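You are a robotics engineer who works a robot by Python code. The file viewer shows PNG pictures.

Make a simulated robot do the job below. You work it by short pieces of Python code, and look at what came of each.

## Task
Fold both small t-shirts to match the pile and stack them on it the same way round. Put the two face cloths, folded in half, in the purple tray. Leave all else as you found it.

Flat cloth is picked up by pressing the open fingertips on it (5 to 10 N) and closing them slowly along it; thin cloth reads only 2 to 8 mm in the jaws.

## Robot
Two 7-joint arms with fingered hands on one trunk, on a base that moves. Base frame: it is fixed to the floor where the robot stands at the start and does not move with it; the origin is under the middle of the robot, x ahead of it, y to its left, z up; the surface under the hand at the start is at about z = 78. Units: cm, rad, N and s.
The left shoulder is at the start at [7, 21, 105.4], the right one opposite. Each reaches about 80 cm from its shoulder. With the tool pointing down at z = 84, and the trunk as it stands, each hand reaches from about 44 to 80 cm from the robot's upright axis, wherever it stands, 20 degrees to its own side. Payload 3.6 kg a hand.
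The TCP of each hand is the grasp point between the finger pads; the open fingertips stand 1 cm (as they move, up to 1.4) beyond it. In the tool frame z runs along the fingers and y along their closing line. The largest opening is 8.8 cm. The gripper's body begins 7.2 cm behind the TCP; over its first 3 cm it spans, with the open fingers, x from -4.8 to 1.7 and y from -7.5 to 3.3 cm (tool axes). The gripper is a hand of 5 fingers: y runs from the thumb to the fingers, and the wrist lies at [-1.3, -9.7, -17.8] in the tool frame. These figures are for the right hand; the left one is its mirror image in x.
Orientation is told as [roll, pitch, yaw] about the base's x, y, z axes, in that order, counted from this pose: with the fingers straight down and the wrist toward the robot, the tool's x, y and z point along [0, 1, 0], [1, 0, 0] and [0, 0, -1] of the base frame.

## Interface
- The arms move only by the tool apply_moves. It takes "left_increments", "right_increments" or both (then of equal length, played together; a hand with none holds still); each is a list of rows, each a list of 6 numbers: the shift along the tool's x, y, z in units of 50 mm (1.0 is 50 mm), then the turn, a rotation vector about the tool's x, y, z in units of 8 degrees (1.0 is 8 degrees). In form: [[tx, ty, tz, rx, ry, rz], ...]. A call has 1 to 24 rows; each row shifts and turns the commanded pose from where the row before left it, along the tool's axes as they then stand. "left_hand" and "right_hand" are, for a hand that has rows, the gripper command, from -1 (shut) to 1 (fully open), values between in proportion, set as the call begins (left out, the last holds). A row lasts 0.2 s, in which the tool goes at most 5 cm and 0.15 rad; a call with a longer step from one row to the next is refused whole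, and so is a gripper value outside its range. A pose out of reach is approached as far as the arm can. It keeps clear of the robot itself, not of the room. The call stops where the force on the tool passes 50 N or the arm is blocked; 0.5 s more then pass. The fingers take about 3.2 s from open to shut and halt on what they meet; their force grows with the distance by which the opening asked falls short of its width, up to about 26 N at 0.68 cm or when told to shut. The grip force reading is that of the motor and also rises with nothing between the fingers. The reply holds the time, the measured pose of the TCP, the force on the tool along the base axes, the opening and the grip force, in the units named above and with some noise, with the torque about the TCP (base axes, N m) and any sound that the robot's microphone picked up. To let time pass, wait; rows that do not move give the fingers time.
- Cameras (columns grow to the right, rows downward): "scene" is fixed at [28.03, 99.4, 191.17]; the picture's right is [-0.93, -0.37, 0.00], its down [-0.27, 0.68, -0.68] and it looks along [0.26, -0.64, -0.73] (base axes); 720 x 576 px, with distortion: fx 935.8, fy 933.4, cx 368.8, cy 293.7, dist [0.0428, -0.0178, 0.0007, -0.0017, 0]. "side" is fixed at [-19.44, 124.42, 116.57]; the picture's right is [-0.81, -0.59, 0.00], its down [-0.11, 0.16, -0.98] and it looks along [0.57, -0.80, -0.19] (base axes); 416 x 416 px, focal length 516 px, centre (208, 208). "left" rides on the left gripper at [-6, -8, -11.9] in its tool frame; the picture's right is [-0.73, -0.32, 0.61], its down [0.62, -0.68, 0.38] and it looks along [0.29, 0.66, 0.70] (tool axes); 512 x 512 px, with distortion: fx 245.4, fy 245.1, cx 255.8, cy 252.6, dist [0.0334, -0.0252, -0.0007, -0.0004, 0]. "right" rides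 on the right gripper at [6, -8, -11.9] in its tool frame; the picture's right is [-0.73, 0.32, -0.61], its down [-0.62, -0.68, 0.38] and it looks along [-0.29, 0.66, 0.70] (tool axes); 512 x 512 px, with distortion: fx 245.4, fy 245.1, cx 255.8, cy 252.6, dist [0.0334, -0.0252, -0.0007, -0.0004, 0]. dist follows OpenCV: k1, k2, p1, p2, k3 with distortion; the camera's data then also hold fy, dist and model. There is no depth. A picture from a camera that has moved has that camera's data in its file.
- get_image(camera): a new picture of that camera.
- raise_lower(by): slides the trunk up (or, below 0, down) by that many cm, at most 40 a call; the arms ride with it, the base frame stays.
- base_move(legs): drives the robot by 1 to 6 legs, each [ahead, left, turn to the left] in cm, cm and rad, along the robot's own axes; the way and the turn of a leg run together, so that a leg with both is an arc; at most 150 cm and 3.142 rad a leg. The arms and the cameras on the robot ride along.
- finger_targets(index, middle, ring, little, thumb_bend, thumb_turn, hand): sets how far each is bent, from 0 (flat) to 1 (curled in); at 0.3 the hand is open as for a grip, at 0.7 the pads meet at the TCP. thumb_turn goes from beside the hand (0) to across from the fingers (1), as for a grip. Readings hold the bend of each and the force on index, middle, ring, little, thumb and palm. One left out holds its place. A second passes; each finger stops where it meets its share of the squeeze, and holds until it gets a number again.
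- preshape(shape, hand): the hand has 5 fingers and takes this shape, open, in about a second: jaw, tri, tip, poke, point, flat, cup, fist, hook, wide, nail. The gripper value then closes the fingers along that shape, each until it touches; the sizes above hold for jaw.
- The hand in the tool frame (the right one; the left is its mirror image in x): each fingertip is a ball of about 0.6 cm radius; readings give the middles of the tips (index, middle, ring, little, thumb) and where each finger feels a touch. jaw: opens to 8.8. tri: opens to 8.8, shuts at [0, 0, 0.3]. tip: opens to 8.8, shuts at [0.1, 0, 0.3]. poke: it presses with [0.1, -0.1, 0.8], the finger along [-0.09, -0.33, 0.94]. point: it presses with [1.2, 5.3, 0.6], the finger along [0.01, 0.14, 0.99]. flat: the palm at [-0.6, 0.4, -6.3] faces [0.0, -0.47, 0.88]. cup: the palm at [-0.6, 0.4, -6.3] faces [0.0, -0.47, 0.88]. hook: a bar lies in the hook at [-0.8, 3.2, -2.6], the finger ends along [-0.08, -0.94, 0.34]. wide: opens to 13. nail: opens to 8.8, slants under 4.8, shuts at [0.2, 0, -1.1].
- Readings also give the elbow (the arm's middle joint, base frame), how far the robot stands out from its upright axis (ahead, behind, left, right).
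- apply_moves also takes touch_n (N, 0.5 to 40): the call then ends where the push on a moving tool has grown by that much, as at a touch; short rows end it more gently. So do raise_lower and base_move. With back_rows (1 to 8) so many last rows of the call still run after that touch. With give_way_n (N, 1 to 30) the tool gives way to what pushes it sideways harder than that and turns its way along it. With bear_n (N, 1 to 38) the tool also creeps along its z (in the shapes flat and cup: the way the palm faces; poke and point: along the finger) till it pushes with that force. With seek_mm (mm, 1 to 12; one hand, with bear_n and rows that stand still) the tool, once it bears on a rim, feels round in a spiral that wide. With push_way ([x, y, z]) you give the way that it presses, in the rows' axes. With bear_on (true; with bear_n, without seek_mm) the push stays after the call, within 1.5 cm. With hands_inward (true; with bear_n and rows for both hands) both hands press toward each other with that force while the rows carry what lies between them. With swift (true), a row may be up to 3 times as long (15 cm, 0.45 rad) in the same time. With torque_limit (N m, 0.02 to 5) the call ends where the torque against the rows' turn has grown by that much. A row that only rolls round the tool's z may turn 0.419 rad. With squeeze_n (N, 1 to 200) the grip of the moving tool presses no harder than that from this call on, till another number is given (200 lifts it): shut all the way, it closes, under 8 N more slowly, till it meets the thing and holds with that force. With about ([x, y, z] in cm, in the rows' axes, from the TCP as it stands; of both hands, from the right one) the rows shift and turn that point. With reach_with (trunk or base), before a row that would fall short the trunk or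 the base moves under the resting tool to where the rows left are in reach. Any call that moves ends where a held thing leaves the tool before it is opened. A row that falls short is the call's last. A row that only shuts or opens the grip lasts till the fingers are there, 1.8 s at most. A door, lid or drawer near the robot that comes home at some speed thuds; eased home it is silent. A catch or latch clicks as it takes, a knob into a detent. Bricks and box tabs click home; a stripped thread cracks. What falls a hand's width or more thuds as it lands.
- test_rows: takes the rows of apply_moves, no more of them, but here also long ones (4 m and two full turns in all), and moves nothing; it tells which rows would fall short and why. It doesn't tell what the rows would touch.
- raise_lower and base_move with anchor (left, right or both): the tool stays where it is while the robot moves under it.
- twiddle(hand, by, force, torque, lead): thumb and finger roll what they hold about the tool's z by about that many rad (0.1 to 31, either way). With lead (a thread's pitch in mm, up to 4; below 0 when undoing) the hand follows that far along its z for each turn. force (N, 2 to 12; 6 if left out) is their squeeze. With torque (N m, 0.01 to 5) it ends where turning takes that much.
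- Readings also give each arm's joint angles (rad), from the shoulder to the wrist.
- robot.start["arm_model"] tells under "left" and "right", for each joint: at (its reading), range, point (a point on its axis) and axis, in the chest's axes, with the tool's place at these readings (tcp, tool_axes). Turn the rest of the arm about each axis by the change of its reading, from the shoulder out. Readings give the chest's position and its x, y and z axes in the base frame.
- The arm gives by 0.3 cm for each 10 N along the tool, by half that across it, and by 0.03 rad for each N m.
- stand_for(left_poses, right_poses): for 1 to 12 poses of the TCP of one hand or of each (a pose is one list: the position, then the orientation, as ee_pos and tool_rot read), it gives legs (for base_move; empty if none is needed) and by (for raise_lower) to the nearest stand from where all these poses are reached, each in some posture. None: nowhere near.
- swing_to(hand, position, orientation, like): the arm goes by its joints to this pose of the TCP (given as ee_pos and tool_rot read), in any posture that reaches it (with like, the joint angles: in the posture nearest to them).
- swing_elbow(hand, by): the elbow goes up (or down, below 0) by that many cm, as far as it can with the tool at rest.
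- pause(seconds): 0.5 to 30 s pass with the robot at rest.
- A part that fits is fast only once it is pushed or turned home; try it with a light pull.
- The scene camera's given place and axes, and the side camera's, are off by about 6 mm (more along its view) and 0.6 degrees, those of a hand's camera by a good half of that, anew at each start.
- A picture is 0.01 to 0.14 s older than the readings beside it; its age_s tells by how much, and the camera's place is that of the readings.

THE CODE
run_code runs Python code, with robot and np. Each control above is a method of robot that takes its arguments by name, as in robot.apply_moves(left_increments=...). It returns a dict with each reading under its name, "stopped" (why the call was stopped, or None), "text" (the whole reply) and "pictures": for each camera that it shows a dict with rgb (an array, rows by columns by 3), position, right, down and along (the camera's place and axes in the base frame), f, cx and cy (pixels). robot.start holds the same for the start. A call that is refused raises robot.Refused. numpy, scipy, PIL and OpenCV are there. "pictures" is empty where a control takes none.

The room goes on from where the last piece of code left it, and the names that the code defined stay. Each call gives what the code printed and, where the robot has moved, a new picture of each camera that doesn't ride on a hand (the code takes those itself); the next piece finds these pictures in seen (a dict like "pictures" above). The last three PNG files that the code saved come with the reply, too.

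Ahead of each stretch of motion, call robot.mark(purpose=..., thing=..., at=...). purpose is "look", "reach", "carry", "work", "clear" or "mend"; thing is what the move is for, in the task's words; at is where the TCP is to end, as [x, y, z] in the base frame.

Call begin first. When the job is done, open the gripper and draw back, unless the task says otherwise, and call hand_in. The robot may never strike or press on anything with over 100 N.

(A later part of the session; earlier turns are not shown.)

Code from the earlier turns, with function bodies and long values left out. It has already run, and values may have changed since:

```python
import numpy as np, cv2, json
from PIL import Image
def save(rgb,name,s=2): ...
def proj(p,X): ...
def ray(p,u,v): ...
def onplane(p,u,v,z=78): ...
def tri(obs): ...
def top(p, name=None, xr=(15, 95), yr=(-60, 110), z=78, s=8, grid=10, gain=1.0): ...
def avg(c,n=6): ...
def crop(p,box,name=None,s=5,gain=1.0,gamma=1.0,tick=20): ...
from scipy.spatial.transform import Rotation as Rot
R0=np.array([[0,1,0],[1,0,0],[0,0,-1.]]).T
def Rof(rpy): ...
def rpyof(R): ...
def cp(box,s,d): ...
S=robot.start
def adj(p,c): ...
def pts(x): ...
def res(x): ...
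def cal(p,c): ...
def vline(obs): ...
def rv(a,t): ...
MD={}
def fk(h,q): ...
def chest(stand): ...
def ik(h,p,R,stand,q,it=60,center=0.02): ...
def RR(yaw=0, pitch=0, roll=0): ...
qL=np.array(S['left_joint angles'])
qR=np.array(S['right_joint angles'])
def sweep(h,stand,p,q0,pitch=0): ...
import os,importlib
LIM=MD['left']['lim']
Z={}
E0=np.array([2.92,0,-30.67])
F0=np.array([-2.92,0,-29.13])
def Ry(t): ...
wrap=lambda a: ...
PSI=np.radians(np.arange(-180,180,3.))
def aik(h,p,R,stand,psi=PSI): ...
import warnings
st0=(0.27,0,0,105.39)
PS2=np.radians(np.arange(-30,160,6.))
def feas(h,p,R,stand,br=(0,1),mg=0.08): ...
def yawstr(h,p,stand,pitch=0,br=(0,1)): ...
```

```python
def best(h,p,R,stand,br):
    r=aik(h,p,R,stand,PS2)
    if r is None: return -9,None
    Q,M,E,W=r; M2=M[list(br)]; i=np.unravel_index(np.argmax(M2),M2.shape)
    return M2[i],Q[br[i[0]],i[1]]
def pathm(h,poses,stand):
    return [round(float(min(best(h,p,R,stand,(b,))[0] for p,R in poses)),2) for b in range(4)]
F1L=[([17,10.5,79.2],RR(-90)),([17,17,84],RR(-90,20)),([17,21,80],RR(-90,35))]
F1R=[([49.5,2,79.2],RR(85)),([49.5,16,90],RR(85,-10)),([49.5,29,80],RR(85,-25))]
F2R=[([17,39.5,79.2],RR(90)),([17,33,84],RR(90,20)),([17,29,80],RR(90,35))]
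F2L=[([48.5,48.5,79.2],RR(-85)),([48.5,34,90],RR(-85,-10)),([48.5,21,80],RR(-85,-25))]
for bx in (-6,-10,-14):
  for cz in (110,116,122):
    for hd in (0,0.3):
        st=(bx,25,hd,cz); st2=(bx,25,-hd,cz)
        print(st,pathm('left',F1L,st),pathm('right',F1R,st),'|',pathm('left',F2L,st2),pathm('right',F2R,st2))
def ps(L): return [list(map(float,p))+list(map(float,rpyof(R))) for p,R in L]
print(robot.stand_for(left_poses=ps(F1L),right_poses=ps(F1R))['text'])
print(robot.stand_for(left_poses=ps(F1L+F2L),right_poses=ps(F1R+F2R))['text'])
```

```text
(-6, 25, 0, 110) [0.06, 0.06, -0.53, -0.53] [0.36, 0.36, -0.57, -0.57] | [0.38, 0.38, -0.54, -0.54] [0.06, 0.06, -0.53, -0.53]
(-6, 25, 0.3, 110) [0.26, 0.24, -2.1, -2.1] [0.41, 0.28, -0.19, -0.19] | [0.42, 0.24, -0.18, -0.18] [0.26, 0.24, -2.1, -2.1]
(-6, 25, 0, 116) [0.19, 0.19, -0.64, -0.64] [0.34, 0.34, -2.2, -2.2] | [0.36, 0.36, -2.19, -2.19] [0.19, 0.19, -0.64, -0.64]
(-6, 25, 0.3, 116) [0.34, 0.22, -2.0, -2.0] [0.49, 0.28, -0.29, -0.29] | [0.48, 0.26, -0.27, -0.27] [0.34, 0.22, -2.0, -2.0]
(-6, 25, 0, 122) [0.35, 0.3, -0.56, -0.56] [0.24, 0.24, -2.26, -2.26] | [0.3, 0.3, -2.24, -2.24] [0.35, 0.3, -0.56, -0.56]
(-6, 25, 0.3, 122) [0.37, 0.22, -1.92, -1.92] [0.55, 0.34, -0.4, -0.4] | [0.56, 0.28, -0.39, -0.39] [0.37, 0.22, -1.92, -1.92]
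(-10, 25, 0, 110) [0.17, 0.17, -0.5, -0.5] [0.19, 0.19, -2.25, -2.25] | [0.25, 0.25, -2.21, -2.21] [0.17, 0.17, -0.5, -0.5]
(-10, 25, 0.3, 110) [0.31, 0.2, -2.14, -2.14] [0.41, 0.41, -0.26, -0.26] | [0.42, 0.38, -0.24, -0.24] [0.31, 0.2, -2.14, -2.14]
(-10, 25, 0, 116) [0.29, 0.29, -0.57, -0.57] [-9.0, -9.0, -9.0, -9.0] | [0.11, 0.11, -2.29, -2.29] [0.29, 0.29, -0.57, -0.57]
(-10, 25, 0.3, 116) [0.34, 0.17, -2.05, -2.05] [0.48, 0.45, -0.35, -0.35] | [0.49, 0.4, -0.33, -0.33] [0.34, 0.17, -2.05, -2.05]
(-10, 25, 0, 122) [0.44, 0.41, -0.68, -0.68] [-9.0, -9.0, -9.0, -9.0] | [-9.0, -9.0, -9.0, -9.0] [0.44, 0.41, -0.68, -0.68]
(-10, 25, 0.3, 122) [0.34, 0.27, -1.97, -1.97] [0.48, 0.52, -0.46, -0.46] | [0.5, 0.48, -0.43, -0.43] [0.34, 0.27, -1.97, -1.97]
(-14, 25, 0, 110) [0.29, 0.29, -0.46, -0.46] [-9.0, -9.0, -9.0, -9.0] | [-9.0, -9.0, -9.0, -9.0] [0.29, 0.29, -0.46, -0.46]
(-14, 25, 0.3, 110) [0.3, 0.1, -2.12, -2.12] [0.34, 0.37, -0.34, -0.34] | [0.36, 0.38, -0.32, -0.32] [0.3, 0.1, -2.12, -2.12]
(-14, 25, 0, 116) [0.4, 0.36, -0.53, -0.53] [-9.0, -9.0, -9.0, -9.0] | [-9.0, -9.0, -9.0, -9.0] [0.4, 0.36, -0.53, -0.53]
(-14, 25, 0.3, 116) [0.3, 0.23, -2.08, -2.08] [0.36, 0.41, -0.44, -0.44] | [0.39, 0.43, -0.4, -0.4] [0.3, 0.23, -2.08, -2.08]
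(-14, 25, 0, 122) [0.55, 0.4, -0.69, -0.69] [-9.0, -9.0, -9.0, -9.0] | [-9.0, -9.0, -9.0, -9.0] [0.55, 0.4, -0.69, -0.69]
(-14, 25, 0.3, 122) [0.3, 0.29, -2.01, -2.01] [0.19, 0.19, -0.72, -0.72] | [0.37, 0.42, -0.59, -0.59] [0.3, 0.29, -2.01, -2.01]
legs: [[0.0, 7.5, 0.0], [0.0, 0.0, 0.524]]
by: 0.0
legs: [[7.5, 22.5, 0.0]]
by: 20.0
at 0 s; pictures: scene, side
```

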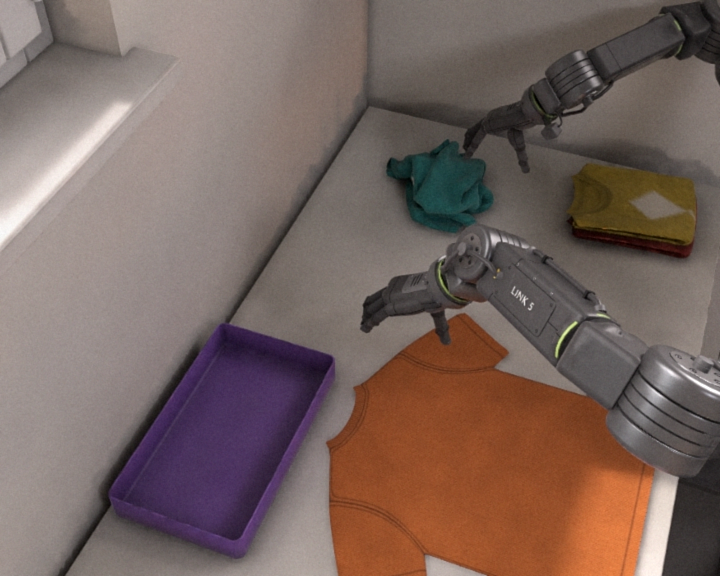

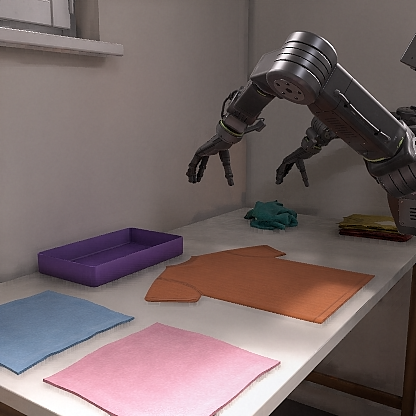

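```python
from scipy.interpolate import CubicSpline, PchipInterpolator
from scipy.spatial.transform import Slerp, RotationSpline
ST=dict(robot.start)
def upd(r):
    for k,v in r.items():
        if k not in('pictures','text'): ST[k]=v
    return r
def pose(h): return np.array(ST[h+'_ee_pos'],float),Rof(ST[h+'_tool_rot'])
def stand(): 
    c=ST['chest position']; return (c[0],c[1],ST['robot x, y, heading'][2],c[2])
def ypr(R):
    e=Rot.from_matrix(R@R0.T).as_euler('ZYX',degrees=True); return np.round([e[0],-e[1],e[2]],1)
def show(r=None,full=False):
    if r is not None and r.get('stopped'): print('STOPPED:',r['stopped'])
    if r is not None and full: print(r['text']); return
    for h in ['left','right']:
        p,R=pose(h); print(h[0],np.round(p,1),ypr(R),'F',ST[h+'_ft_force'],'op',ST[h+'_opening'],'gf',ST[h+'_grip_force'],'ff',ST[h+'_finger forces'],'q',np.round(ST[h+'_joint angles'],2).tolist(),'el',ST[h+'_elbow'])
    print('t',ST['clock'],'stand',np.round(stand(),3))
    if r is not None:
        for l in r['text'].split('\n'):
            if any(w in l.lower() for w in ('sound','heard','short','mic','slip','left the')): print('  >>',l)
def interp(wps,n,ease=True,ts=None):
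    """wps: list of (p,R) incl. start -> n poses"""
    Pp=np.array([w[0] for w in wps],float); Rs=Rot.from_matrix([w[1] for w in wps])
    if ts is None:
        d=[max(np.linalg.norm(Pp[i+1]-Pp[i])/5,(Rs[i+1]*Rs[i].inv()).magnitude()/0.15,1e-3) for i in range(len(wps)-1)]
        ts=np.r_[0,np.cumsum(d)]
    ts=np.array(ts,float); ts/=ts[-1]
    s=np.arange(1,n+1)/n
    if ease:
        a=0.22; v=1/(1-a)
        s=np.where(s<a,v*s*s/(2*a),np.where(s>1-a,1-v*(1-s)**2/(2*a),v*(s-a/2)))
    s=np.clip(s,0,1)
    pp=PchipInterpolator(ts,Pp)(s); rr=Slerp(ts,Rs)(s).as_matrix()
    return list(zip(pp,rr))
def torows(start,poses):
    p,R=start; rows=[]
    for q,Q in poses:
        rows.append([float(v) for v in np.r_[R.T@(q-p)/5,Rot.from_matrix(R.T@Q).as_rotvec()/np.radians(8)]]); p,R=q,Q
    return rows
def rowmax(rows):
    a=np.array(rows); return max(np.linalg.norm(a[:,:3],axis=1).max(),np.linalg.norm(a[:,3:],axis=1).max()*np.radians(8)/0.15)
def plan(L=None,R=None,n=None,vmax=0.95,ease=True,ts=None,nmin=3):
    W={h:[pose(h)]+[(np.array(p,float),Q) for p,Q in w] for h,w in (('left',L),('right',R)) if w}
    k=n or nmin
    while True:
        rows={h:torows(w[0],interp(w,k,ease,ts)) for h,w in W.items()}
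        if max(rowmax(r) for r in rows.values())<=(0.99 if n else vmax): return rows
        k+=1
def test(rows):
    n=len(next(iter(rows.values())))
    if n>24:
        out={}
        for h,r in rows.items():
            p,R=pose(h); pl=[]
            for w in r:
                p=p+R@np.array(w[:3])*5; R=R@Rot.from_rotvec(np.array(w[3:])*np.radians(8)).as_matrix(); pl.append((p,R))
            idx=np.unique(np.linspace(0,n-1,24).round().astype(int)); out[h]=torows(pose(h),[pl[i] for i in idx])
        rows=out
    t=robot.test_rows(**{h+'_increments':r for h,r in rows.items()})['text']; print(n,'rows:',t); return t
def run(rows,lh=None,rh=None,**kw):
    n=len(next(iter(rows.values()))); parts=int(np.ceil(n/24)); e=np.linspace(0,n,parts+1).round().astype(int)
    for a,b in zip(e[:-1],e[1:]):
        args={h+'_increments':r[a:b] for h,r in rows.items()}
        if lh is not None and 'left' in rows: args['left_hand']=lh
        if rh is not None and 'right' in rows: args['right_hand']=rh
        r=upd(robot.apply_moves(**args,**kw))
        if r['stopped']: break
    return r
def G(op): return float(np.clip(op/4.4-1,-1,1))
def pic(c): return cal(robot.get_image(camera=c)['pictures'][c],c)
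def pica(c,n=3): return cal(avg(c,n),c)
robot.mark(purpose='reach',thing='orange t-shirt',at=[17,11,83])
r=upd(robot.base_move(legs=[[-5,25.4,0.003]])); show(r)
r=upd(robot.raise_lower(by=16)); show(r,True)
rows=plan(L=[([17,11,84],RR(-90))],R=[([49.5,2,84],RR(85))]); test(rows)
```

```text
l [46.  50.  99.5] [ 0.6 -0.  -0.1] F [-0.1, -0.3, -0.1] op 8.77 gf 0.0 ff [0.1, 0.0, 0.1, 0.1, 0.1, 0.1] q [-0.49, 2.3, 0.62, 2.03, 1.57, -0.9, 1.04] el [13.8, 69.1, 123.3]
r [47.6  5.1 93.6] [ 0.6 -0.1 -0.1] F [0.4, 0.8, -0.3] op 8.77 gf 0.0 ff [0.0, 0.0, 0.0, 0.0, 0.0, 0.1] q [1.99, 1.02, -1.87, 2.04, -1.92, 1.2, -2.03] el [19.6, -19.3, 112.1]
t 2.3 stand [-4.8700e+00  2.6170e+01  1.1000e-02  1.0539e+02]
clock: 5.0
left_ee_pos: [46.1, 49.92, 115.45]
left_tool_rot: [0.0, 0.0, 0.011]
left_ft_force: [0.0, -0.1, -0.3]
left_ft_torque: [0.0, -0.02, 0.0]
left_opening: 8.77
left_grip_force: 0.1
left_shape: jaw
left_bend: [0.3, 0.3, 0.3, 0.3, 0.3, 0.97]
left_finger forces: [0.0, 0.0, 0.0, 0.0, 0.0, 0.1]
left_fingertips: [[-0.47, 4.89, 0.17], [0.96, 5.04, 0.28], [2.3, 5.03, -0.11], [3.57, 4.84, -1.63], [-0.02, -5.06, 0.13]]
left_joint angles: [-0.494, 2.295, 0.623, 2.028, 1.574, -0.901, 1.045]
left_elbow: [13.8, 69.2, 139.3]
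right_ee_pos: [47.64, 5.06, 109.48]
right_tool_rot: [0.0, 0.003, 0.01]
right_ft_force: [0.2, 0.7, -0.8]
right_ft_torque: [-0.08, -0.02, -0.04]
right_opening: 8.77
right_grip_force: 0.1
right_shape: jaw
right_bend: [0.3, 0.3, 0.3, 0.3, 0.3, 0.97]
right_finger forces: [0.1, 0.0, 0.0, 0.1, 0.0, 0.0]
right_fingertips: [[0.52, 4.96, 0.18], [-0.96, 4.97, 0.32], [-2.28, 4.98, -0.01], [-3.56, 4.85, -1.55], [0.03, -4.96, 0.07]]
right_joint angles: [1.986, 1.016, -1.871, 2.046, -1.925, 1.197, -2.026]
right_elbow: [19.6, -19.3, 128.1]
trunk travel left (down, up): [-75.0, 19.0]
robot x, y, heading: [-4.95, 26.25, 0.011]
stands out: [59.0, 27.0, 51.0, 53.0]
chest position: [-4.8, 26.12, 121.41]
chest axes: [[1.0, 0.0088, -0.0026], [-0.0088, 1.0, 0.0], [0.0026, 0.0, 1.0]]
16 rows: left hand would fall short: row 9, 10, 11, 12, 13, 14, 15, 16 (row 9: joint 1, 2 at its end (1 is at the shoulder); short by 2.1 cm and 0.052 rad; another posture of the arm reaches the last pose; with reach_with the robot looks for a place from which the rows are in reach)
right hand would fall short: row 8, 9, 10, 11, 12, 13, 14, 15 (row 8: joint 7 at its end (1 is at the shoulder); short by 1.3 cm and 0.07 rad; another posture of the arm reaches the last pose; with reach_with the robot looks for a place from which the rows are in reach)
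left fingertips at the last pose, as now bent (base frame): [[16.4, 6.1, 83.9], [17.8, 6.0, 83.8], [19.2, 6.0, 84.1], [20.5, 6.2, 85.7], [16.9, 16.0, 84.0]]
right fingertips at the last pose, as now bent (base frame): [[49.3, 6.9, 84.0], [50.7, 6.8, 83.9], [52.1, 6.7, 84.2], [53.4, 6.4, 85.8], [49.0, -3.1, 84.1]]
at 5 s; pictures: scene, side
```

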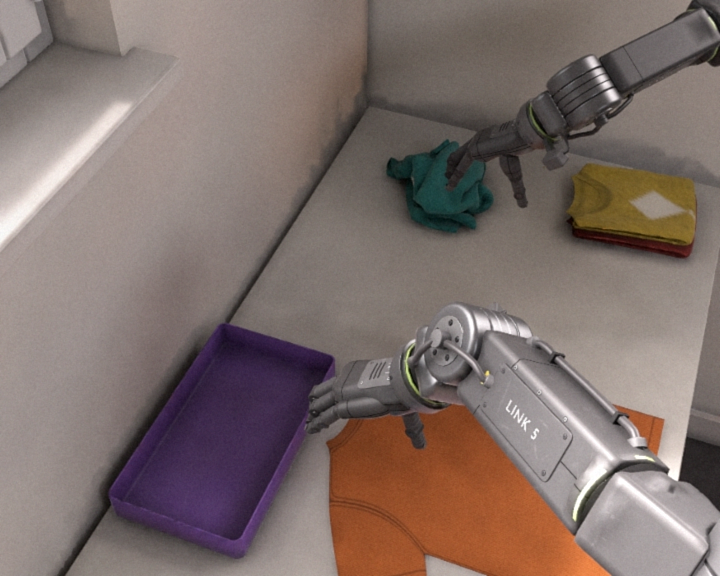

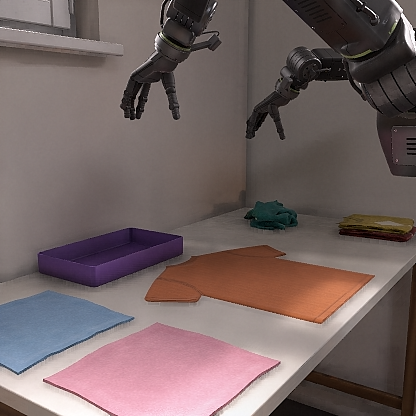

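```python
st=stand()
for h,L in (('left',F1L+F2L+[([45,35,79],RR(0)),([20,33,79],RR(-30)),([55,33,79],RR(-30)),([45,35,110],RR(0,40))]),('right',F1R+F2R+[([45,15,79],RR(0)),([45,15,79],RR(-45))])):
    for p,R in L:
        o=[]
        for b in (0,1):
            m,q=best(h,p,R,st,(b,)); o.append((round(float(m),2),None if q is None else np.round(q,2).tolist()))
        print(h[0],p,ypr(R),o)
P1={c:pica(c) for c in ['scene','side','left','right']}
top(P1['left'],'t1.png',xr=(5,90),yr=(0,100),z=78.4,s=10)
top(P1['right'],'t2.png',xr=(5,90),yr=(-55,55),z=78.4,s=10,gain=1.4)
```

```text
l [17, 10.5, 79.2] [-90.  -0.   0.] [(0.52, [0.88, 0.12, -1.85, 1.88, 0.57, -0.88, 0.4]), (0.29, [0.96, 0.09, -1.92, 1.88, -2.57, 0.84, -2.64])]
l [17, 17, 84] [-90.  20.   0.] [(0.33, [-0.09, 0.33, -0.87, 2.18, 0.75, -1.06, -0.71]), (0.33, [-0.09, 0.33, -0.87, 2.18, -2.39, 1.06, 2.44])]
l [17, 21, 80] [-90.  35.   0.] [(0.52, [-0.27, 0.42, -0.65, 2.0, 1.34, -0.87, -1.35]), (0.52, [-0.27, 0.42, -0.65, 2.0, -1.8, 0.87, 1.79])]
l [48.5, 48.5, 79.2] [-85.  -0.   0.] [(0.52, [1.17, 0.72, -1.71, 1.08, 2.23, -0.89, -1.52]), (0.59, [1.3, 0.69, -1.98, 1.08, -0.66, 0.81, 1.52])]
l [48.5, 34, 90] [-85. -10.   0.] [(0.6, [1.57, 0.49, -1.97, 1.4, 1.99, -0.81, -0.8]), (0.6, [1.57, 0.49, -1.97, 1.4, -1.15, 0.81, 2.35])]
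l [48.5, 21, 80] [-85. -25.   0.] [(0.3, [1.18, -0.1, -1.65, 0.72, 1.47, -1.09, -0.67]), (0.3, [1.18, -0.1, -1.65, 0.72, -1.67, 1.09, 2.47])]
l [45, 35, 79] [ 0. -0.  0.] [(0.39, [1.35, 0.47, -2.12, 1.74, 0.45, -1.02, 1.85]), (0.21, [1.49, 0.38, -2.32, 1.74, -2.66, 0.95, -1.12])]
l [20, 33, 79] [-30.  -0.   0.] [(0.15, [-0.72, -0.05, -0.31, 2.37, -0.01, -1.07, -0.4]), (-0.11, [0.38, 0.83, -1.55, 2.37, 2.97, 1.23, -2.02])]
l [55, 33, 79] [-30.  -0.   0.] [(0.82, [1.13, 0.42, -1.67, 1.22, 0.9, -0.6, 0.58]), (0.59, [1.25, 0.4, -1.89, 1.22, -2.19, 0.5, -2.42])]
l [45, 35, 110] [ 0. 40.  0.] [(0.11, [0.18, -0.29, -0.35, 2.4, -0.44, -1.29, 0.0]), (0.04, [0.25, -0.11, -0.42, 2.4, 2.72, 1.37, -2.95])]
r [49.5, 2, 79.2] [85. -0.  0.] [(0.49, [1.22, 0.73, -1.82, 1.01, 2.37, -0.9, -1.63]), (0.55, [1.28, 0.71, -1.95, 1.01, -0.64, 0.87, 1.47])]
r [49.5, 16, 90] [ 85. -10.   0.] [(0.58, [1.56, 0.56, -1.97, 1.39, 2.02, -0.83, -0.87]), (0.58, [1.56, 0.56, -1.97, 1.39, -1.12, 0.83, 2.28])]
r [49.5, 29, 80] [ 85. -25.  -0.] [(0.38, [1.26, -0.02, -1.82, 0.78, 1.65, -1.02, -0.68]), (0.38, [1.26, -0.02, -1.82, 0.78, -1.49, 1.02, 2.46])]
r [17, 39.5, 79.2] [90. -0.  0.] [(0.56, [0.96, 0.19, -1.92, 1.96, 0.54, -0.84, 0.5]), (0.26, [0.87, 0.21, -1.84, 1.96, -2.6, 0.89, -2.74])]
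r [17, 33, 84] [90. 20.  0.] [(0.28, [-0.17, 0.36, -0.76, 2.23, 0.8, -1.09, -0.78]), (0.28, [-0.17, 0.36, -0.76, 2.23, -2.34, 1.09, 2.36])]
r [17, 29, 80] [90. 35.  0.] [(0.49, [-0.32, 0.47, -0.58, 2.03, 1.41, -0.88, -1.4]), (0.49, [-0.32, 0.47, -0.58, 2.03, -1.73, 0.88, 1.74])]
r [45, 15, 79] [ 0. -0.  0.] [(0.4, [1.34, 0.57, -2.11, 1.78, 0.41, -1.01, 1.83]), (0.16, [1.49, 0.48, -2.32, 1.78, -2.7, 0.94, -1.13])]
r [45, 15, 79] [-45.  -0.   0.] [(0.17, [1.53, 0.19, -2.38, 1.61, 0.97, -1.24, 2.55]), (0.17, [1.53, 0.19, -2.38, 1.61, -2.17, 1.24, -0.59])]
at 5 s; pictures: t1.png, t2.png
```

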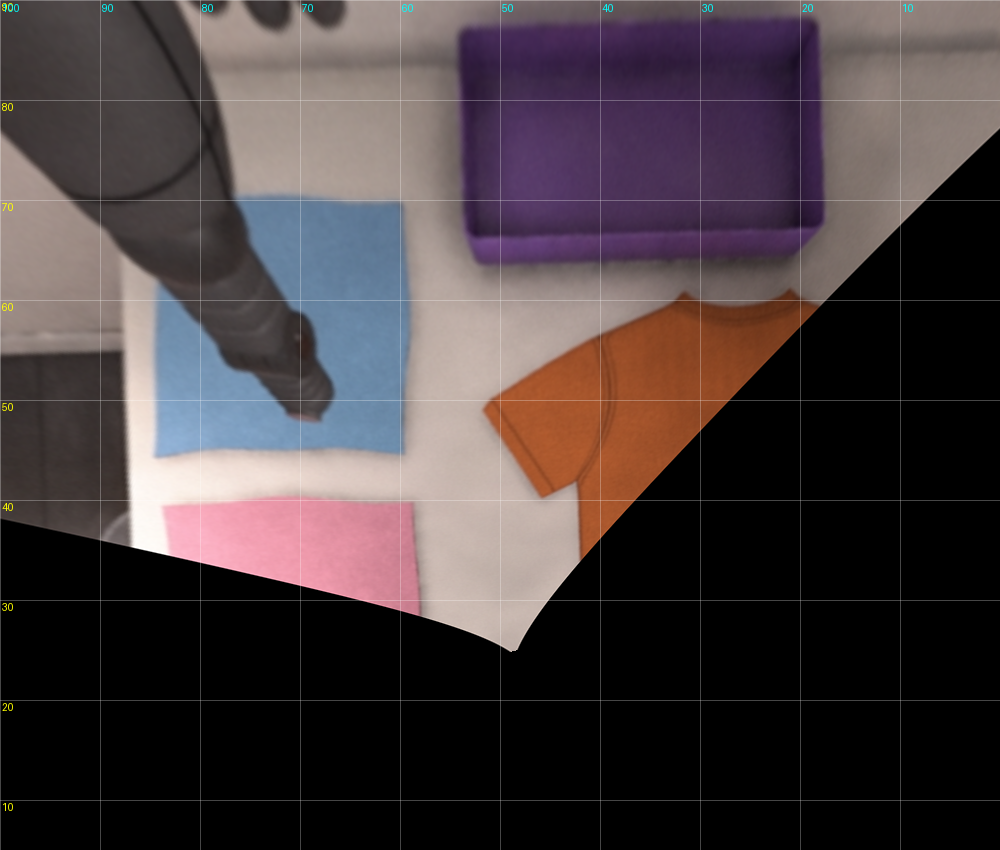

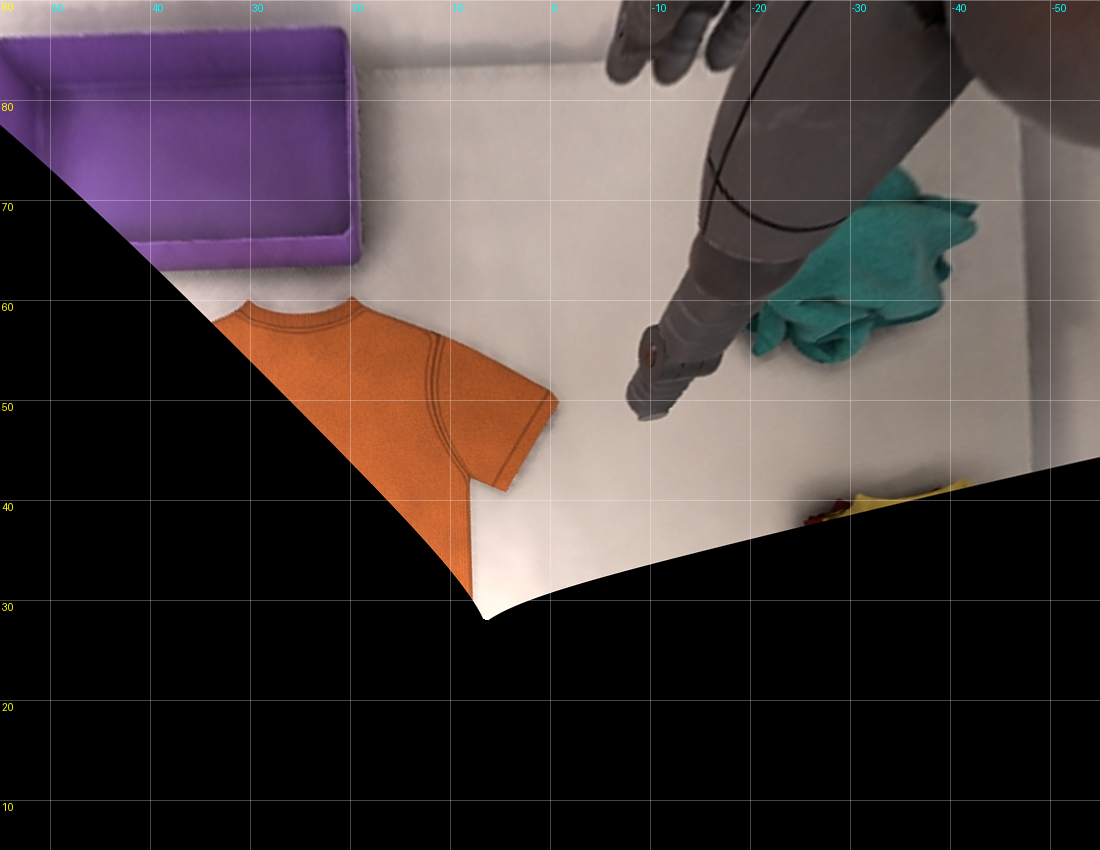

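```python
def fkw(h,q,st=None):
    c,C=chest(st or stand()); t,R,ps_,_=fk(h,q); return C@t+c,C@R,ps_@C.T+c
def swingcheck(h,q1):
    q0=np.array(ST[h+'_joint angles'])
    for s in np.linspace(0,1,9):
        t,R,p=fkw(h,q0+(np.array(q1)-q0)*s); print(np.round(t,0),'wrist',np.round(p[5],0),'elb',np.round(p[3],0))
mL,q1L=best('left',[17.3,11.3,87],RR(-90),stand(),(0,)); mR,q1R=best('right',[49.3,2.5,87],RR(85),stand(),(0,))
print(mL,q1L,mR,q1R); swingcheck('left',q1L); print(); swingcheck('right',q1R)
```

```text
0.433885768809251 [ 1.14770949  0.10562552 -1.85627363  2.07938423  0.70279116 -0.94826254
  0.59031957] 0.5028160676739314 [ 1.42641249  0.83934724 -1.90265895  1.25184004  2.33819974 -0.91090393
 -1.44770121]
[ 46.  50. 116.] wrist [ 36.  51. 133.] elb [ 14.  69. 139.]
[ 44.  61. 112.] wrist [ 34.  62. 130.] elb [  8.  75. 134.]
[ 41.  66. 105.] wrist [ 32.  67. 123.] elb [  5.  77. 127.]
[39. 62. 96.] wrist [ 31.  66. 114.] elb [  5.  78. 118.]
[39. 51. 90.] wrist [ 32.  60. 107.] elb [  8.  75. 110.]
[37. 37. 88.] wrist [ 33.  49. 104.] elb [ 13.  70. 105.]
[32. 24. 88.] wrist [ 31.  37. 104.] elb [ 20.  64. 103.]
[25. 15. 89.] wrist [ 26.  27. 105.] elb [ 26.  56. 104.]
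[17. 11. 87.] wrist [ 19.  21. 105.] elb [ 29.  48. 108.]

[ 47.   5. 110.] wrist [ 38.   4. 127.] elb [ 20. -19. 128.]
[ 44.  13. 108.] wrist [ 40.   3. 125.] elb [ 21. -19. 127.]
[ 45.  19. 113.] wrist [ 43.   2. 123.] elb [ 22. -18. 126.]
[ 52.  19. 117.] wrist [ 45.   0. 120.] elb [ 22. -18. 125.]
[ 61.  13. 117.] wrist [ 46.  -1. 117.] elb [ 23. -17. 123.]
[ 66.   5. 109.] wrist [ 48.  -3. 114.] elb [ 24. -17. 122.]
[64. -1. 99.] wrist [ 49.  -4. 111.] elb [ 24. -17. 120.]
[57. -2. 90.] wrist [ 49.  -6. 108.] elb [ 24. -16. 119.]
[49.  2. 87.] wrist [ 50.  -7. 105.] elb [ 25. -16. 117.]
at 5 s; pictures: none, as the robot has not moved
```

```python
def swing(h,p,R,like=None):
    if like is None: like=best(h,p,R,stand(),(0,))[1]
    return upd(robot.swing_to(hand=h,position=[float(v) for v in p],orientation=[float(v) for v in rpyof(R)],like=[float(v) for v in like]))
robot.mark(purpose='reach',thing='orange t-shirt, right sleeve',at=[49.3,2.5,87])
r=swing('right',[49.3,2.5,87],RR(85),q1R); show(r)
robot.mark(purpose='reach',thing='orange t-shirt, right hem corner',at=[17.3,11.3,87])
r=swing('left',[17.3,11.3,87],RR(-90),q1L); show(r)
P2={c:pica(c) for c in ['left','right']}
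top(P2['left'],'t1.png',xr=(5,35),yr=(-5,25),z=78.3,s=25,grid=2)
top(P2['right'],'t2.png',xr=(35,65),yr=(-10,25),z=78.3,s=25,grid=2)
```

```text
l [ 46.1  49.9 115.5] [ 0.6 -0.   0. ] F [0.0, 0.0, 0.0] op 8.77 gf 0.0 ff [0.0, 0.0, 0.0, 0.1, 0.0, 0.1] q [-0.49, 2.3, 0.62, 2.03, 1.57, -0.9, 1.05] el [13.8, 69.2, 139.4]
r [49.3  2.5 87. ] [84.9  0.1 -0.1] F [-0.6, 0.5, -0.2] op 8.77 gf 0.1 ff [0.0, 0.0, 0.1, 0.0, 0.0, 0.0] q [1.39, 0.85, -1.83, 1.27, 2.28, -0.92, -1.42] el [24.0, -15.9, 116.7]
t 10.2 stand [-4.7800e+00  2.6110e+01  1.1000e-02  1.2152e+02]
l [17.3 11.3 87. ] [-90.    0.2  -0.1] F [0.0, 0.3, -0.1] op 8.77 gf 0.1 ff [0.1, 0.1, 0.1, 0.1, 0.1, 0.1] q [1.12, 0.12, -1.84, 2.09, 0.69, -0.97, 0.57] el [29.0, 48.3, 107.2]
r [49.3  2.4 87. ] [84.9  0.2 -0.1] F [-0.4, 0.8, -0.4] op 8.77 gf 0.0 ff [0.0, 0.1, 0.0, 0.0, 0.1, 0.0] q [1.39, 0.86, -1.83, 1.27, 2.28, -0.92, -1.42] el [24.0, -16.0, 116.7]
t 14.5 stand [-4.7700e+00  2.5970e+01  1.1000e-02  1.2138e+02]
at 14 s; pictures: scene, side, t1.png, t2.png
```

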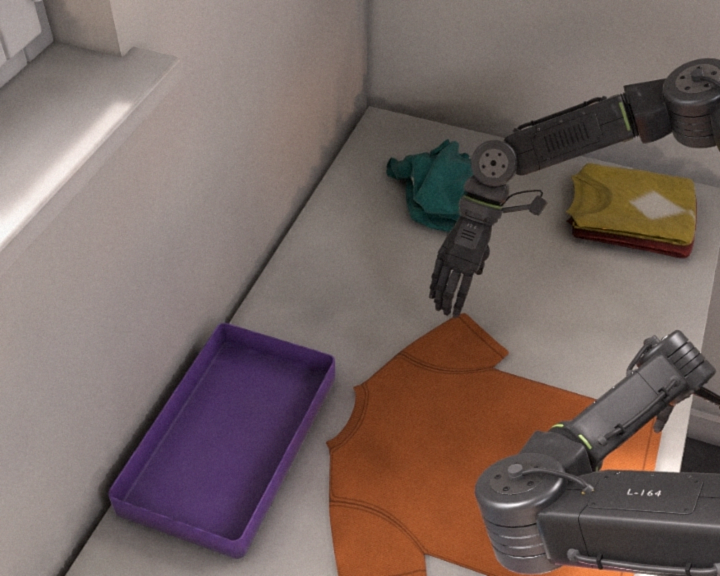

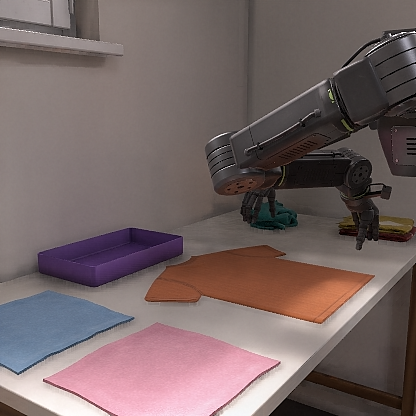

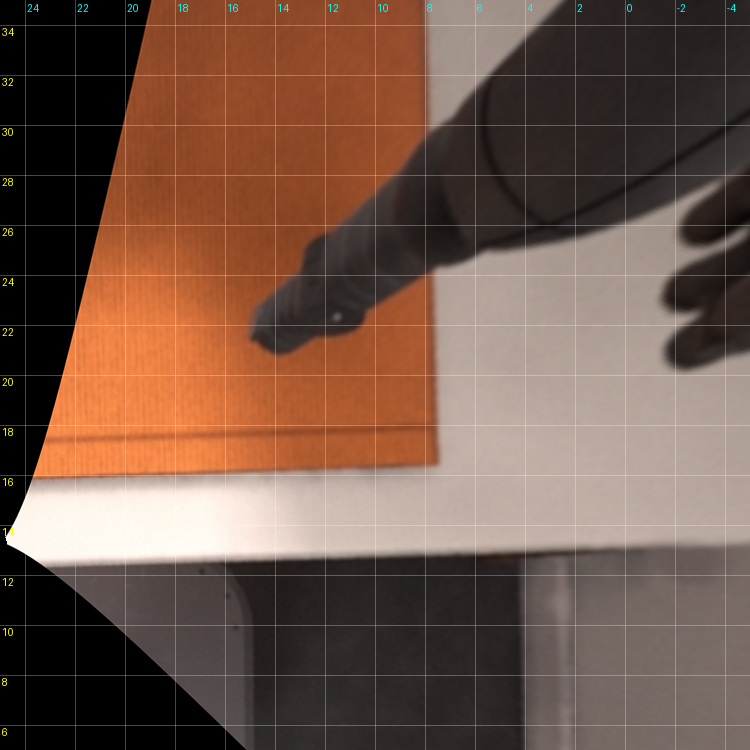

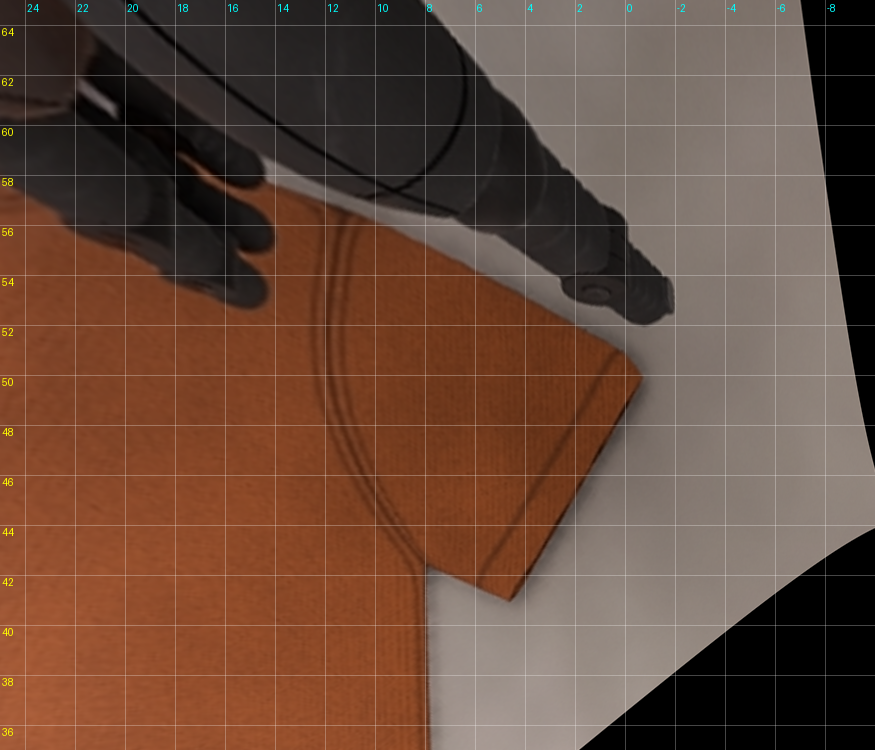

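```python
ZR=[0,0,0,0,0,0]
robot.mark(purpose='reach',thing='orange t-shirt, right edge',at=[17.7,10.5,79.6])
rows=plan(L=[([17.7,10.5,80.6],RR(-89))],R=[([49.7,2.8,80.6],RR(88))],n=9)
r=run(rows,lh=G(3.8),rh=G(3.8)); show(r)
r=upd(robot.apply_moves(left_increments=[ZR]*7,right_increments=[ZR]*7,bear_n=7)); show(r,True)
def hands(name='h.png',gain=1.4,box=(130,180,430,480),s=3,which=('left','right')):
    ims=[]
    for c in which:
        p=pica(c,2); HP[c]=p
        b=box if c=='left' else (512-box[2],box[1],512-box[0],box[3])
        ims.append(crop(p,b,s=s,gain=gain))
    W=Image.new('RGB',(sum(i.width for i in ims),ims[0].height)); x=0
    for i in ims: W.paste(i,(x,0)); x+=i.width
    W.save(name)
HP={}
hands()
```

```text
l [17.7 10.5 80.6] [-89.   -0.1   0.1] F [0.0, 0.1, 0.3] op 3.67 gf 0.1 ff [0.0, 0.1, 0.0, 0.0, 0.0, 0.0] q [1.0, 0.1, -1.91, 1.92, 0.58, -0.87, 0.53] el [27.1, 47.8, 103.9]
r [49.7  2.8 80.6] [87.9  0.1  0.2] F [-0.3, 0.0, 0.0] op 3.77 gf 0.1 ff [0.1, 0.0, 0.1, 0.1, 0.0, 0.1] q [1.22, 0.73, -1.76, 1.04, 2.31, -0.95, -1.6] el [25.3, -13.0, 112.5]
t 16.7 stand [-4.7700e+00  2.5970e+01  1.1000e-02  1.2139e+02]
clock: 18.5
left_ee_pos: [17.61, 10.55, 79.14]
left_tool_rot: [0.004, 0.002, -1.555]
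left_ft_force: [1.0, -0.1, 2.6]
left_mean force: [0.21, -0.03, 0.38]
left_ft_torque: [0.07, 0.02, -0.01]
left_opening: 3.67
left_grip_force: 0.0
left_shape: jaw
left_bend: [0.53, 0.53, 0.52, 0.53, 0.54, 1.0]
left_finger forces: [0.0, 0.1, 0.0, 0.0, 0.1, 0.0]
left_fingertips: [[-0.55, 2.49, 0.33], [0.96, 2.49, 0.33], [2.3, 2.55, -0.01], [3.47, 2.65, -1.09], [-0.01, -2.47, 0.26]]
left_joint angles: [0.97, 0.099, -1.92, 1.878, 0.56, -0.838, 0.518]
left_elbow: [26.6, 47.7, 103.2]
right_ee_pos: [49.69, 2.82, 79.13]
right_tool_rot: [0.002, 0.0, 1.534]
right_ft_force: [-0.6, 0.5, 5.3]
right_mean force: [0.16, 0.3, 0.74]
right_ft_torque: [-0.14, 0.03, 0.03]
right_opening: 3.77
right_grip_force: 0.0
right_shape: jaw
right_bend: [0.53, 0.53, 0.52, 0.53, 0.53, 1.0]
right_finger forces: [0.0, 0.1, 0.0, 0.1, 0.1, 0.0]
right_fingertips: [[0.45, 2.55, 0.29], [-0.88, 2.41, 0.27], [-2.29, 2.57, 0.02], [-3.5, 2.68, -1.01], [0.06, -2.67, 0.32]]
right_joint angles: [1.185, 0.698, -1.745, 0.981, 2.311, -0.955, -1.632]
right_elbow: [25.5, -12.1, 111.4]
left joints allow a turn about the tool's z of: [0.524, -0.698]
right joints allow a turn about the tool's z of: [0.698, -0.524]
trunk travel left (down, up): [-75.0, 19.0]
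robot x, y, heading: [-4.95, 26.25, 0.011]
stands out: [60.0, 27.0, 28.0, 45.0]
chest position: [-4.9, 26.03, 121.41]
chest axes: [[1.0, 0.0088, -0.0018], [-0.0088, 1.0, 0.0008], [0.0018, -0.0008, 1.0]]
at 18 s; pictures: scene, side, h.png
```

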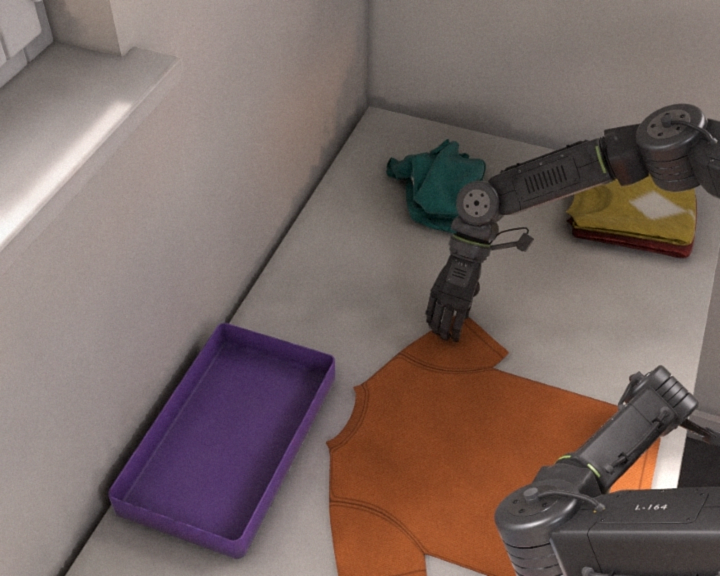

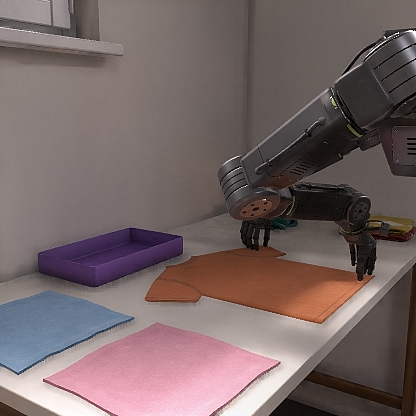

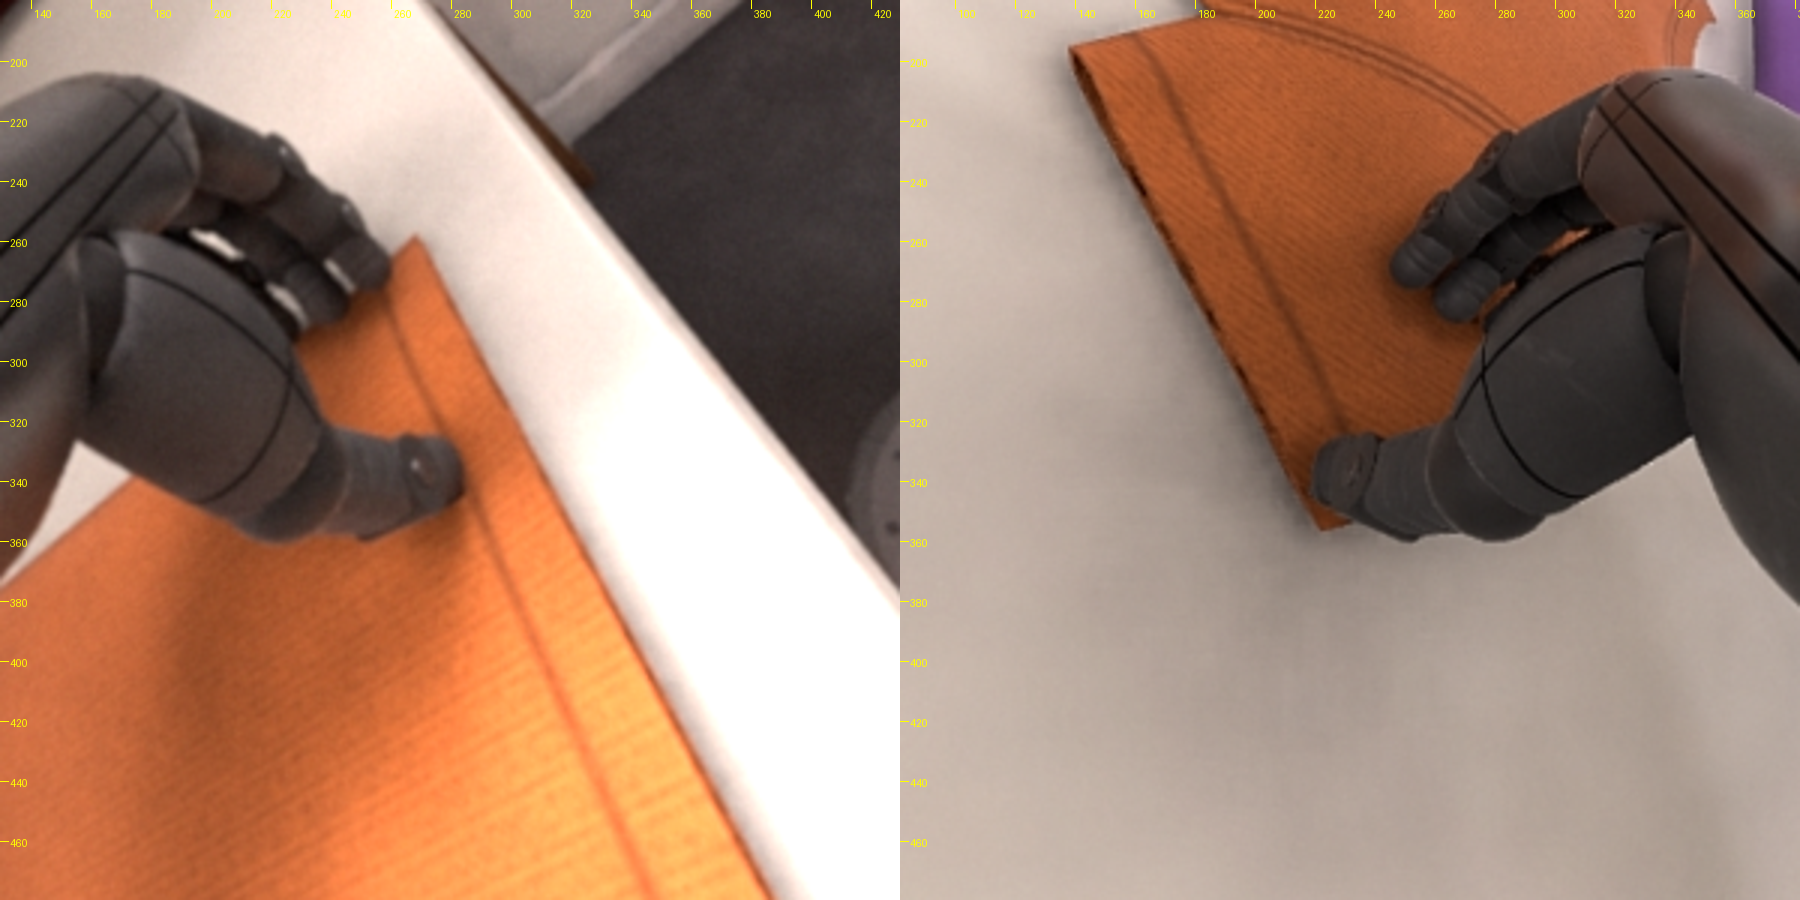

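```python
r=upd(robot.apply_moves(left_increments=[ZR]*4,right_increments=[ZR]*4,bear_n=7)); show(r)
d=1.6/5/7
r=upd(robot.apply_moves(left_increments=[[0,-d,0,0,0,0]]*7+[ZR]*3,right_increments=[[0,d,0,0,0,0]]*7+[ZR]*3,left_hand=-1,right_hand=-1,bear_n=7)); show(r,True)
hands()
```

```text
l [17.6 10.5 79.1] [-89.1  -0.1   0.2] F [0.7, 0.1, 7.9] op 3.84 gf 0.1 ff [0.0, 0.0, 0.1, 0.0, 0.1, 0.0] q [0.97, 0.1, -1.92, 1.87, 0.56, -0.83, 0.52] el [26.5, 47.7, 103.2]
r [49.7  2.8 79.1] [87.9  0.1  0.1] F [-0.4, 0.6, 7.9] op 3.74 gf 0.0 ff [0.0, 0.0, 0.0, 0.0, 0.1, 0.0] q [1.18, 0.7, -1.74, 0.98, 2.31, -0.96, -1.63] el [25.5, -12.1, 111.4]
t 19.9 stand [-4.930e+00  2.605e+01  1.100e-02  1.214e+02]
clock: 22.9
left_ee_pos: [17.62, 12.1, 79.14]
left_tool_rot: [0.004, 0.002, -1.555]
left_ft_force: [0.5, -0.6, 6.3]
left_mean force: [0.27, -0.54, 6.6]
left_ft_torque: [0.06, 0.05, -0.05]
left_opening: 0.0
left_grip_force: 26.1
left_shape: jaw
left_bend: [0.69, 0.71, 0.72, 0.72, 0.69, 1.0]
left_finger forces: [0.1, 0.0, 0.0, 0.1, 0.1, 0.1]
left_fingertips: [[-0.63, 0.33, 0.35], [1.07, 0.22, 0.38], [2.35, -0.01, -0.05], [3.53, 0.07, -1.03], [0.04, -0.99, 0.33]]
left_joint angles: [0.974, 0.15, -1.927, 1.923, 0.546, -0.834, 0.517]
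left_elbow: [26.5, 49.3, 103.3]
right_ee_pos: [49.76, 4.36, 79.13]
right_tool_rot: [0.002, 0.0, 1.534]
right_ft_force: [-0.5, -1.0, 4.7]
right_mean force: [-0.29, -1.6, 5.95]
right_ft_torque: [-0.02, 0.0, 0.0]
right_opening: 0.0
right_grip_force: 26.1
right_shape: jaw
right_bend: [0.69, 0.71, 0.72, 0.72, 0.71, 1.0]
right_finger forces: [0.0, 0.0, 0.0, 0.0, 0.0, 0.0]
right_fingertips: [[0.6, 0.3, 0.35], [-1.05, 0.26, 0.25], [-2.25, -0.21, -0.02], [-3.6, 0.0, -0.95], [0.08, -0.73, 0.33]]
right_joint angles: [1.187, 0.681, -1.745, 1.005, 2.29, -0.932, -1.592]
right_elbow: [25.8, -11.7, 111.3]
left joints allow a turn about the tool's z of: [0.524, -0.698]
right joints allow a turn about the tool's z of: [0.698, -0.524]
trunk travel left (down, up): [-75.0, 19.0]
robot x, y, heading: [-4.95, 26.25, 0.011]
stands out: [60.0, 27.0, 29.0, 45.0]
chest position: [-4.91, 26.01, 121.39]
chest axes: [[1.0, 0.0088, -0.0017], [-0.0088, 1.0, 0.001], [0.0017, -0.001, 1.0]]
at 23 s; pictures: scene, side, h.png
```

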